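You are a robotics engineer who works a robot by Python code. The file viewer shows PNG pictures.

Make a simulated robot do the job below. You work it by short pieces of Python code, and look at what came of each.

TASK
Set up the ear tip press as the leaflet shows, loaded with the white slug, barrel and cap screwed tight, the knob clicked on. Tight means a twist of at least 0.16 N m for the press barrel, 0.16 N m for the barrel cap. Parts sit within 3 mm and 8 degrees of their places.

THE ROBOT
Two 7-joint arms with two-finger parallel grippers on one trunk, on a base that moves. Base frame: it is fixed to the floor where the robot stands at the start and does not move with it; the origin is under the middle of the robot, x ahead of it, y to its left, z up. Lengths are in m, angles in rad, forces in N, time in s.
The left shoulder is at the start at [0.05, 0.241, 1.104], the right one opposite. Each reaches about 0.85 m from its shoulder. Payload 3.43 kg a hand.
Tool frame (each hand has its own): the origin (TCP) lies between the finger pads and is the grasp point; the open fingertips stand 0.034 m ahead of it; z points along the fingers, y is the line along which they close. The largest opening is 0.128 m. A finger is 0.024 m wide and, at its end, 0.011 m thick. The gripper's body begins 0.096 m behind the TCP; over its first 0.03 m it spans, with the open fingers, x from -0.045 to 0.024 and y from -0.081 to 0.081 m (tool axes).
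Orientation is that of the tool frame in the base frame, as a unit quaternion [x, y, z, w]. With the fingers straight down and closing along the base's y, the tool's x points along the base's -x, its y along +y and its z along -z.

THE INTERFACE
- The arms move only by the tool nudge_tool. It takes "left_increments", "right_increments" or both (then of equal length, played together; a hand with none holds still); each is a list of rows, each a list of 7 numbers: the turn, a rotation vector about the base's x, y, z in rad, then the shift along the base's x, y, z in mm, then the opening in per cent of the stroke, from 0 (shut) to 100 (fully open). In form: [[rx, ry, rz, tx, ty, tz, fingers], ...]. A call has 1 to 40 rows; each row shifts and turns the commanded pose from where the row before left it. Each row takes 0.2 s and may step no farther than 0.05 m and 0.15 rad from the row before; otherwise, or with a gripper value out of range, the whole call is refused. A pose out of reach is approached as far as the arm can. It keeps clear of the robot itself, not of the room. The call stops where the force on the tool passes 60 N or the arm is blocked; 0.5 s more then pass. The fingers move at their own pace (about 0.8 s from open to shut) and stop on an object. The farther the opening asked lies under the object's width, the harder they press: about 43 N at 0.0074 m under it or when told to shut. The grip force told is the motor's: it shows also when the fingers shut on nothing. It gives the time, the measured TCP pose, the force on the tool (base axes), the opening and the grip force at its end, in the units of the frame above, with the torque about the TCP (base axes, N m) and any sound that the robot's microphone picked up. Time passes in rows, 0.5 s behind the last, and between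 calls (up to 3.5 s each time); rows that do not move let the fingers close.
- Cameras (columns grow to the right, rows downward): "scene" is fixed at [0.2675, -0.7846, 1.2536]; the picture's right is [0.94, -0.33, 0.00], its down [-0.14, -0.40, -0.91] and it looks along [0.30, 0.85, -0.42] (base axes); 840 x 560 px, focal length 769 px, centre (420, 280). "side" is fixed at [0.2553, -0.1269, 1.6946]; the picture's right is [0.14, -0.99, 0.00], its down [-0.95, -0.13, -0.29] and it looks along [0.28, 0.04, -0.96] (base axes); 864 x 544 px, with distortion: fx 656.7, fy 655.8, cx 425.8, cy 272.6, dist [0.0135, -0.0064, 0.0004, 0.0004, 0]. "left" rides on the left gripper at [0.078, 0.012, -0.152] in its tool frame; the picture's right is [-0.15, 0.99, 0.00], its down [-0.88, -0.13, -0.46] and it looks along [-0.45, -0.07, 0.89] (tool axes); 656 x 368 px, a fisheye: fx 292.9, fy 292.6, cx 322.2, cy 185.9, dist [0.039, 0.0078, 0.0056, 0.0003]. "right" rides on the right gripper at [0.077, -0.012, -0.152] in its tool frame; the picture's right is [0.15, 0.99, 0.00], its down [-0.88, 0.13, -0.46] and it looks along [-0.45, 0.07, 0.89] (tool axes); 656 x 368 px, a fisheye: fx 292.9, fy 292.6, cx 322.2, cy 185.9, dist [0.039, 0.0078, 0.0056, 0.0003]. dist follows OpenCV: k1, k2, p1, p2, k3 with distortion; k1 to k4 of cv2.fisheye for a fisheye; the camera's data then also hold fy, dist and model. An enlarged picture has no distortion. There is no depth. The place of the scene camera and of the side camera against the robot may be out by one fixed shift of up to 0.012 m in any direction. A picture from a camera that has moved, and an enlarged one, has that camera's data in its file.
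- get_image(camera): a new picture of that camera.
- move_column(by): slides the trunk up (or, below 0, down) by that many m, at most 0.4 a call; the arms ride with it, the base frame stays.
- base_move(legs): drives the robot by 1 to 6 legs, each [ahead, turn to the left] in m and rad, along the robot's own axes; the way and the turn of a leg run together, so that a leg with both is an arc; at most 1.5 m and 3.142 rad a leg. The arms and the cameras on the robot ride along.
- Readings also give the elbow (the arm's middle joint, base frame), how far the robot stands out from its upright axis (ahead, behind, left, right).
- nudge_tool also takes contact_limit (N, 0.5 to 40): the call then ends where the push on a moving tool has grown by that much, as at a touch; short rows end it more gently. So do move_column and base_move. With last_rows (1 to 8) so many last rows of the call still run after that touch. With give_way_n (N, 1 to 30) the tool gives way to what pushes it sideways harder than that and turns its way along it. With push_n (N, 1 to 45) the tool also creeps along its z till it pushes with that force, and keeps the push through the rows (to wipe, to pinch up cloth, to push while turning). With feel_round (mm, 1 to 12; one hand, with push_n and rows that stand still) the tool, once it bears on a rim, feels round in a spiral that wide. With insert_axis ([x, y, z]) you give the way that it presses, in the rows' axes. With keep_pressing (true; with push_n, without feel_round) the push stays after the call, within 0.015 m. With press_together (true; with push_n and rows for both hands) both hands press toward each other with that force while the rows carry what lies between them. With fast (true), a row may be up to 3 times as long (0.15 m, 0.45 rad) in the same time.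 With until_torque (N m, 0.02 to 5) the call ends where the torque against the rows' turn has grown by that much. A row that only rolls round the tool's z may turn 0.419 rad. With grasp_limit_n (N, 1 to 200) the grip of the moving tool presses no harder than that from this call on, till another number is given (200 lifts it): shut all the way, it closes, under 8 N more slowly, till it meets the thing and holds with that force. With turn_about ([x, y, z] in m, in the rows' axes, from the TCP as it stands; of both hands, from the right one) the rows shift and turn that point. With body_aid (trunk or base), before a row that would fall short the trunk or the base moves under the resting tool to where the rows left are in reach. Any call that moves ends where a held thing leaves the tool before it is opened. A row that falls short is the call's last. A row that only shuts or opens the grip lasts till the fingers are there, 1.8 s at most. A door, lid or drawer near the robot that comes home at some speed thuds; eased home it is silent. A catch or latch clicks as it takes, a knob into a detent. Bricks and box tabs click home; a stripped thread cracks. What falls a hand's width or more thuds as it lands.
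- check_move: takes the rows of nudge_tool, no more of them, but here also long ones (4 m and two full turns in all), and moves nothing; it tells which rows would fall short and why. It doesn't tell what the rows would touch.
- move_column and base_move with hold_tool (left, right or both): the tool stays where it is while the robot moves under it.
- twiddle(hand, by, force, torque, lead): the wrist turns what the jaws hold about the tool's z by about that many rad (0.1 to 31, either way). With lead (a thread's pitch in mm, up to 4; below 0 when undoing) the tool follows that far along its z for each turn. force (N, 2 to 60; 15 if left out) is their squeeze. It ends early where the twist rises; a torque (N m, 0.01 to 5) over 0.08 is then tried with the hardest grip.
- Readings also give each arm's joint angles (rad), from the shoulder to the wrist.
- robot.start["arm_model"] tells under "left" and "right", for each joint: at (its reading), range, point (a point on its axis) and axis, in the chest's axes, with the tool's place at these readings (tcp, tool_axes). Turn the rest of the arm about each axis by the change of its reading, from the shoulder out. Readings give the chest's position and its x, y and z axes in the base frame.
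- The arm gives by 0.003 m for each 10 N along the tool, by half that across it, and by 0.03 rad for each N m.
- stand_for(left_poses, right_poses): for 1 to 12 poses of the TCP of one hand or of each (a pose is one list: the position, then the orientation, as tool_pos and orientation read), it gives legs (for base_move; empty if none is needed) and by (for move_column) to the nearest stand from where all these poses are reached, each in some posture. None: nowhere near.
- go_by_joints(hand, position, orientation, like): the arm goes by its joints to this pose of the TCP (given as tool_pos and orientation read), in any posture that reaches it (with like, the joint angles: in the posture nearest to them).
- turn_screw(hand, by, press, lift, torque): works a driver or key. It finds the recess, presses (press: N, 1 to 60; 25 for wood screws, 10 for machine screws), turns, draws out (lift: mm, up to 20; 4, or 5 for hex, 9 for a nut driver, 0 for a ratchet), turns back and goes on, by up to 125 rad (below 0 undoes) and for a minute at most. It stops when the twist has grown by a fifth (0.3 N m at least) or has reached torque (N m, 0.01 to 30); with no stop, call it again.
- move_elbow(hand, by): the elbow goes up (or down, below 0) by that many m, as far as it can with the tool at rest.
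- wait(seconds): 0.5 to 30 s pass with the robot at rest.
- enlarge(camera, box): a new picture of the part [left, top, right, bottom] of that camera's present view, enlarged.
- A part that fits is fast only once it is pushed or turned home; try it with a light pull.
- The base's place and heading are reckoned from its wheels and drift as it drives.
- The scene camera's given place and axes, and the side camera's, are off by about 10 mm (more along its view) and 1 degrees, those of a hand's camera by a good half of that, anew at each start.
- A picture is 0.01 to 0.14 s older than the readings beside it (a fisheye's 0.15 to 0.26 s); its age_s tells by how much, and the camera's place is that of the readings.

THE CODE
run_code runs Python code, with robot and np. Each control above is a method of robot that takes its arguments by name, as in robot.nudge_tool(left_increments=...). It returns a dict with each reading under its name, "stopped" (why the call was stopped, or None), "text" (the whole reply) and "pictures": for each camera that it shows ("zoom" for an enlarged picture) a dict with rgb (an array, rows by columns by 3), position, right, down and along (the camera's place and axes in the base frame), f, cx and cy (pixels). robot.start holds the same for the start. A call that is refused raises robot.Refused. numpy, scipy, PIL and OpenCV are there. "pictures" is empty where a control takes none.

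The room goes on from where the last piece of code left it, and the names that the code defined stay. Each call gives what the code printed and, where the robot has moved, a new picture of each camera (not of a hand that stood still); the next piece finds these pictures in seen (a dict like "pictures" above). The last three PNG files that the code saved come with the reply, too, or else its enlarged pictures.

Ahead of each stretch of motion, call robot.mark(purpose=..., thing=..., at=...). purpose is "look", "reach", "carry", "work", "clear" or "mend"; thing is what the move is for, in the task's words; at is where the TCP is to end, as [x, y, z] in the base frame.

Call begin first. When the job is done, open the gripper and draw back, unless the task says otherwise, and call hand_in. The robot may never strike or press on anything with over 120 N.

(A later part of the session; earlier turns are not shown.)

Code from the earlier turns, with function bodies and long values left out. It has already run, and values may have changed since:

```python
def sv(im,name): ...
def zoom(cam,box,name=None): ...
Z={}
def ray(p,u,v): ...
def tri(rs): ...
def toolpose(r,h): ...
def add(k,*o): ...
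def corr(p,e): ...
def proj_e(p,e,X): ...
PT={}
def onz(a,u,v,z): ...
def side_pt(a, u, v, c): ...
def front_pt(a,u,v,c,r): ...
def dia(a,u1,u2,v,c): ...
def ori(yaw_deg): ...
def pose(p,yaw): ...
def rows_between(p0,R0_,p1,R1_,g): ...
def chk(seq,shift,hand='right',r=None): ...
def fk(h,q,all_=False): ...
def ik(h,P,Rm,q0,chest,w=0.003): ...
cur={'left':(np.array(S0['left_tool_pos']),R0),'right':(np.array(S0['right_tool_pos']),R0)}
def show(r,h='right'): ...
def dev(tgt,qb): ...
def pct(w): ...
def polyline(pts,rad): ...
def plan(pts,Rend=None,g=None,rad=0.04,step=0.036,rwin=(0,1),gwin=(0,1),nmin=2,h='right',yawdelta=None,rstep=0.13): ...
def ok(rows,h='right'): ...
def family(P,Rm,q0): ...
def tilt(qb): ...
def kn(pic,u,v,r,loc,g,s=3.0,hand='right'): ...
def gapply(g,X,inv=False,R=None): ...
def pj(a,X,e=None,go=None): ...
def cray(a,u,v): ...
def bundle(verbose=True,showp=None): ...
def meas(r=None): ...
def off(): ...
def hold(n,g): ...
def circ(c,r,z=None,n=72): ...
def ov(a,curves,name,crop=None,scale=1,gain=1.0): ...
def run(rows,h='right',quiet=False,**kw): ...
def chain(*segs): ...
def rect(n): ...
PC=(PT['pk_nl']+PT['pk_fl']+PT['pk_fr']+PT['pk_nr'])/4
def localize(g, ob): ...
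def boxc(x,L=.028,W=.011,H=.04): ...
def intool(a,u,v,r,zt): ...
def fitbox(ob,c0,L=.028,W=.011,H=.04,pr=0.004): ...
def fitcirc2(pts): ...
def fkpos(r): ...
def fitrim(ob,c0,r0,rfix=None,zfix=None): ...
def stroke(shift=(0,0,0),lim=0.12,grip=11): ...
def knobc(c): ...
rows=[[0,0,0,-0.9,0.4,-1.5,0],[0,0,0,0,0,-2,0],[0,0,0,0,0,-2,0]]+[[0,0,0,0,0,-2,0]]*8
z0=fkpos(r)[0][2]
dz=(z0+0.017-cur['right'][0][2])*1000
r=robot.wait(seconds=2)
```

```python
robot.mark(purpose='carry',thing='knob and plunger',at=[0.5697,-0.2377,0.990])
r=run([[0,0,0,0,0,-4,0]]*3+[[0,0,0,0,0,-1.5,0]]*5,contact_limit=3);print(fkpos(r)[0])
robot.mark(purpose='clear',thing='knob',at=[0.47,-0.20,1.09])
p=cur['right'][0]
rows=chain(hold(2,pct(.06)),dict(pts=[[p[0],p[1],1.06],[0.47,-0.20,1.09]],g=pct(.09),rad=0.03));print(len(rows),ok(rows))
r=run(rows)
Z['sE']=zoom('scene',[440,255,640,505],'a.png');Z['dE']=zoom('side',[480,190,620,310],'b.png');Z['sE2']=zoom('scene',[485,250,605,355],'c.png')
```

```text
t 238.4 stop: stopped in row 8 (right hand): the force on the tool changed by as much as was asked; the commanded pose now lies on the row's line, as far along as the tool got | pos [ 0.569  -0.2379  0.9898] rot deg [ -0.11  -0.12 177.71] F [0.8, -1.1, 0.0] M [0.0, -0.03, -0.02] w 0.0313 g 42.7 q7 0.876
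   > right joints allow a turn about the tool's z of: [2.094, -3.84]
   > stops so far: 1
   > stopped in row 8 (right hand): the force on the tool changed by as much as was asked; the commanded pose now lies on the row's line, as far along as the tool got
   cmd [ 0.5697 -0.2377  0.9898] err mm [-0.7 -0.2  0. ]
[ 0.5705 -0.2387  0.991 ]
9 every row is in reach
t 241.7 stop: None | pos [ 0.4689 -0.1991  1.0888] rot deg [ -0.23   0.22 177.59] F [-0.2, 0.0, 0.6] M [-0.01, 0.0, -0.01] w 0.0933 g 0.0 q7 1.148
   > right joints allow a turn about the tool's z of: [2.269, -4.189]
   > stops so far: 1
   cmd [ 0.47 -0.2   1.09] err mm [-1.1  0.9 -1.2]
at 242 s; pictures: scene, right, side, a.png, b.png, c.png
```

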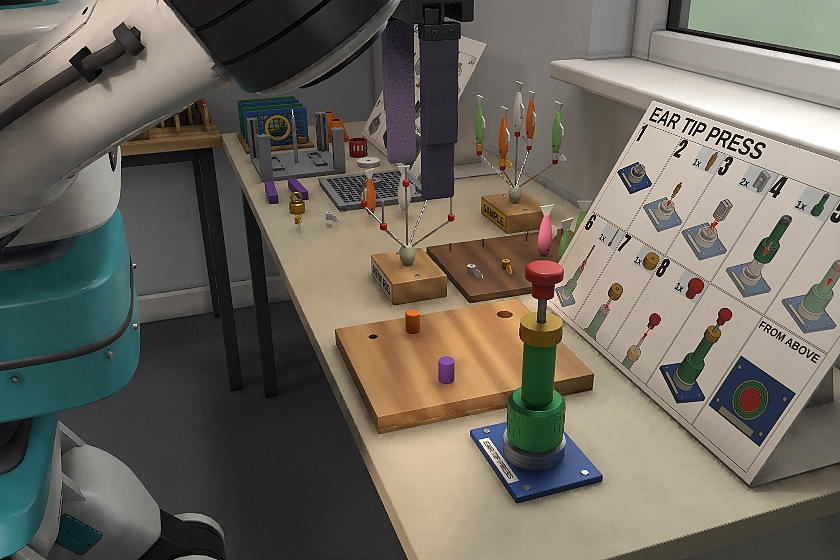

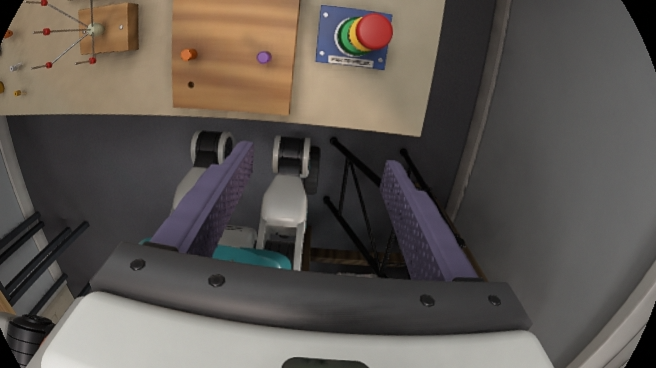

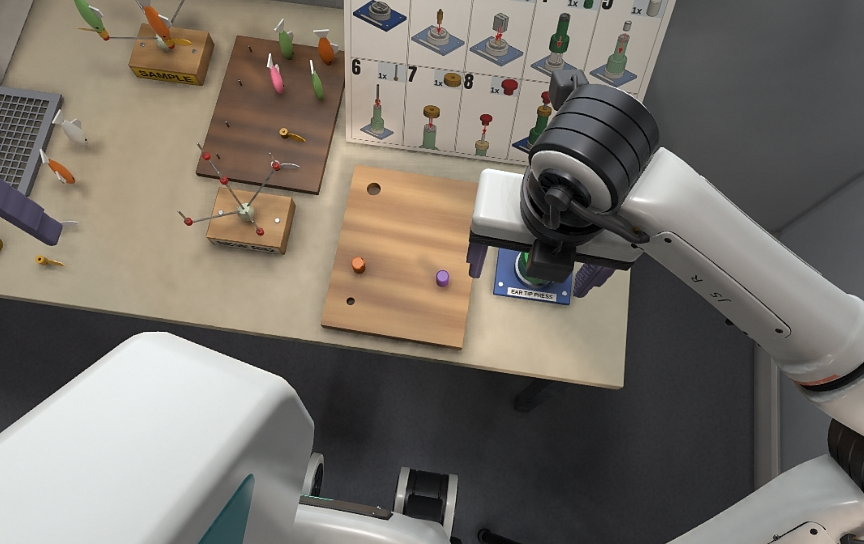

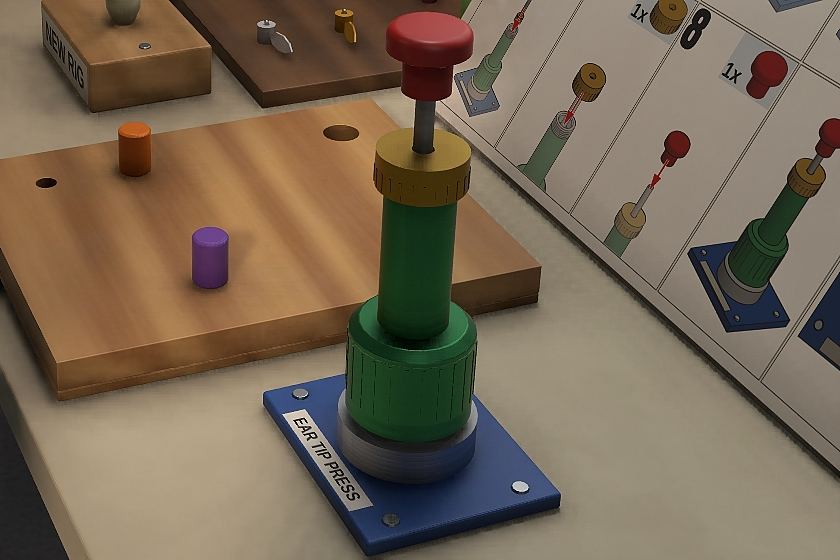

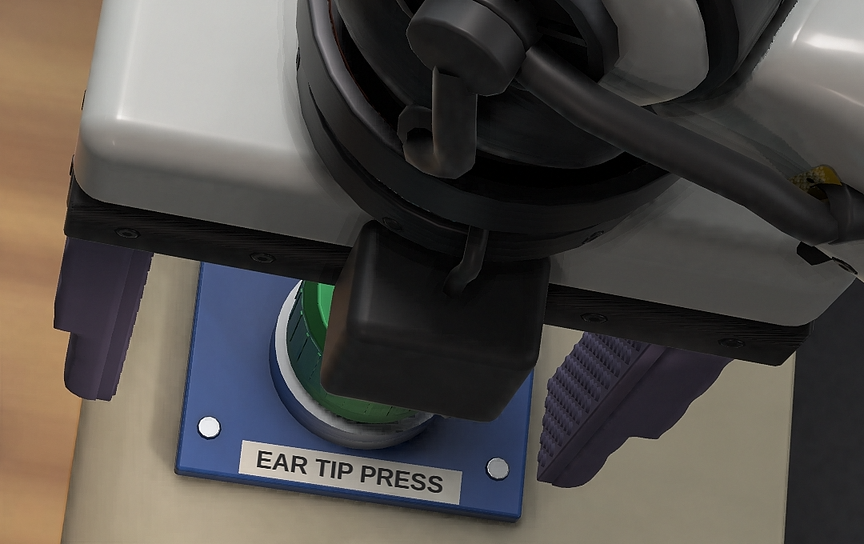

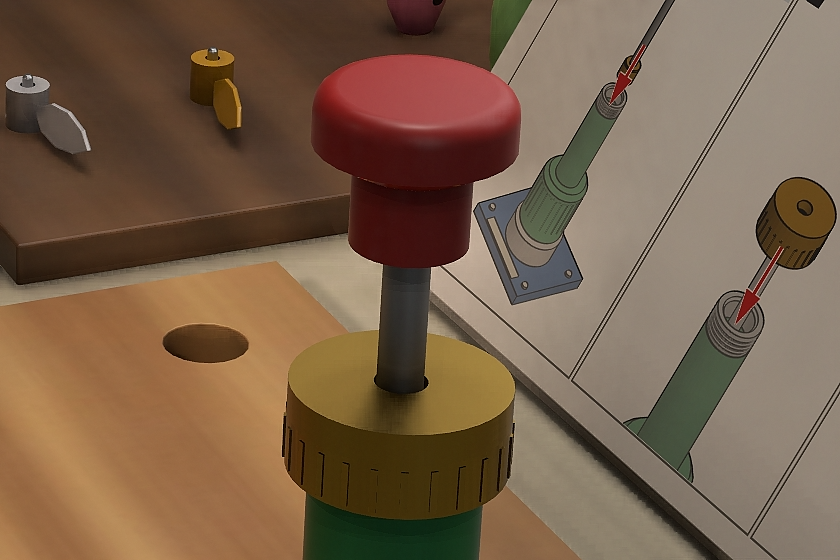

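```python
print('knob top',side_pt('sE2',417,91,PC),'knob bottom',front_pt('sE2',409,267,PC,.010),'cap top',side_pt('sE2',401,382,PC),'barrel bottom',front_pt('sE',410,441,PC,.027))
print('spare slugs moved px',(pj('sE',PT['orange'])-[134,129]).round(1),(pj('sE',PT['purple'])-[210,235]).round(1))
```

```text
knob top (np.float64(0.33), np.float64(0.9734)) knob bottom 0.9461 cap top (np.float64(0.07), np.float64(0.9194)) barrel bottom 0.7953
spare slugs moved px [ 0.4 -0. ] [0.3 0.5]
at 242 s; pictures: none, as the robot has not moved
```

Request:
hand_in()

```text
Handed in.
```

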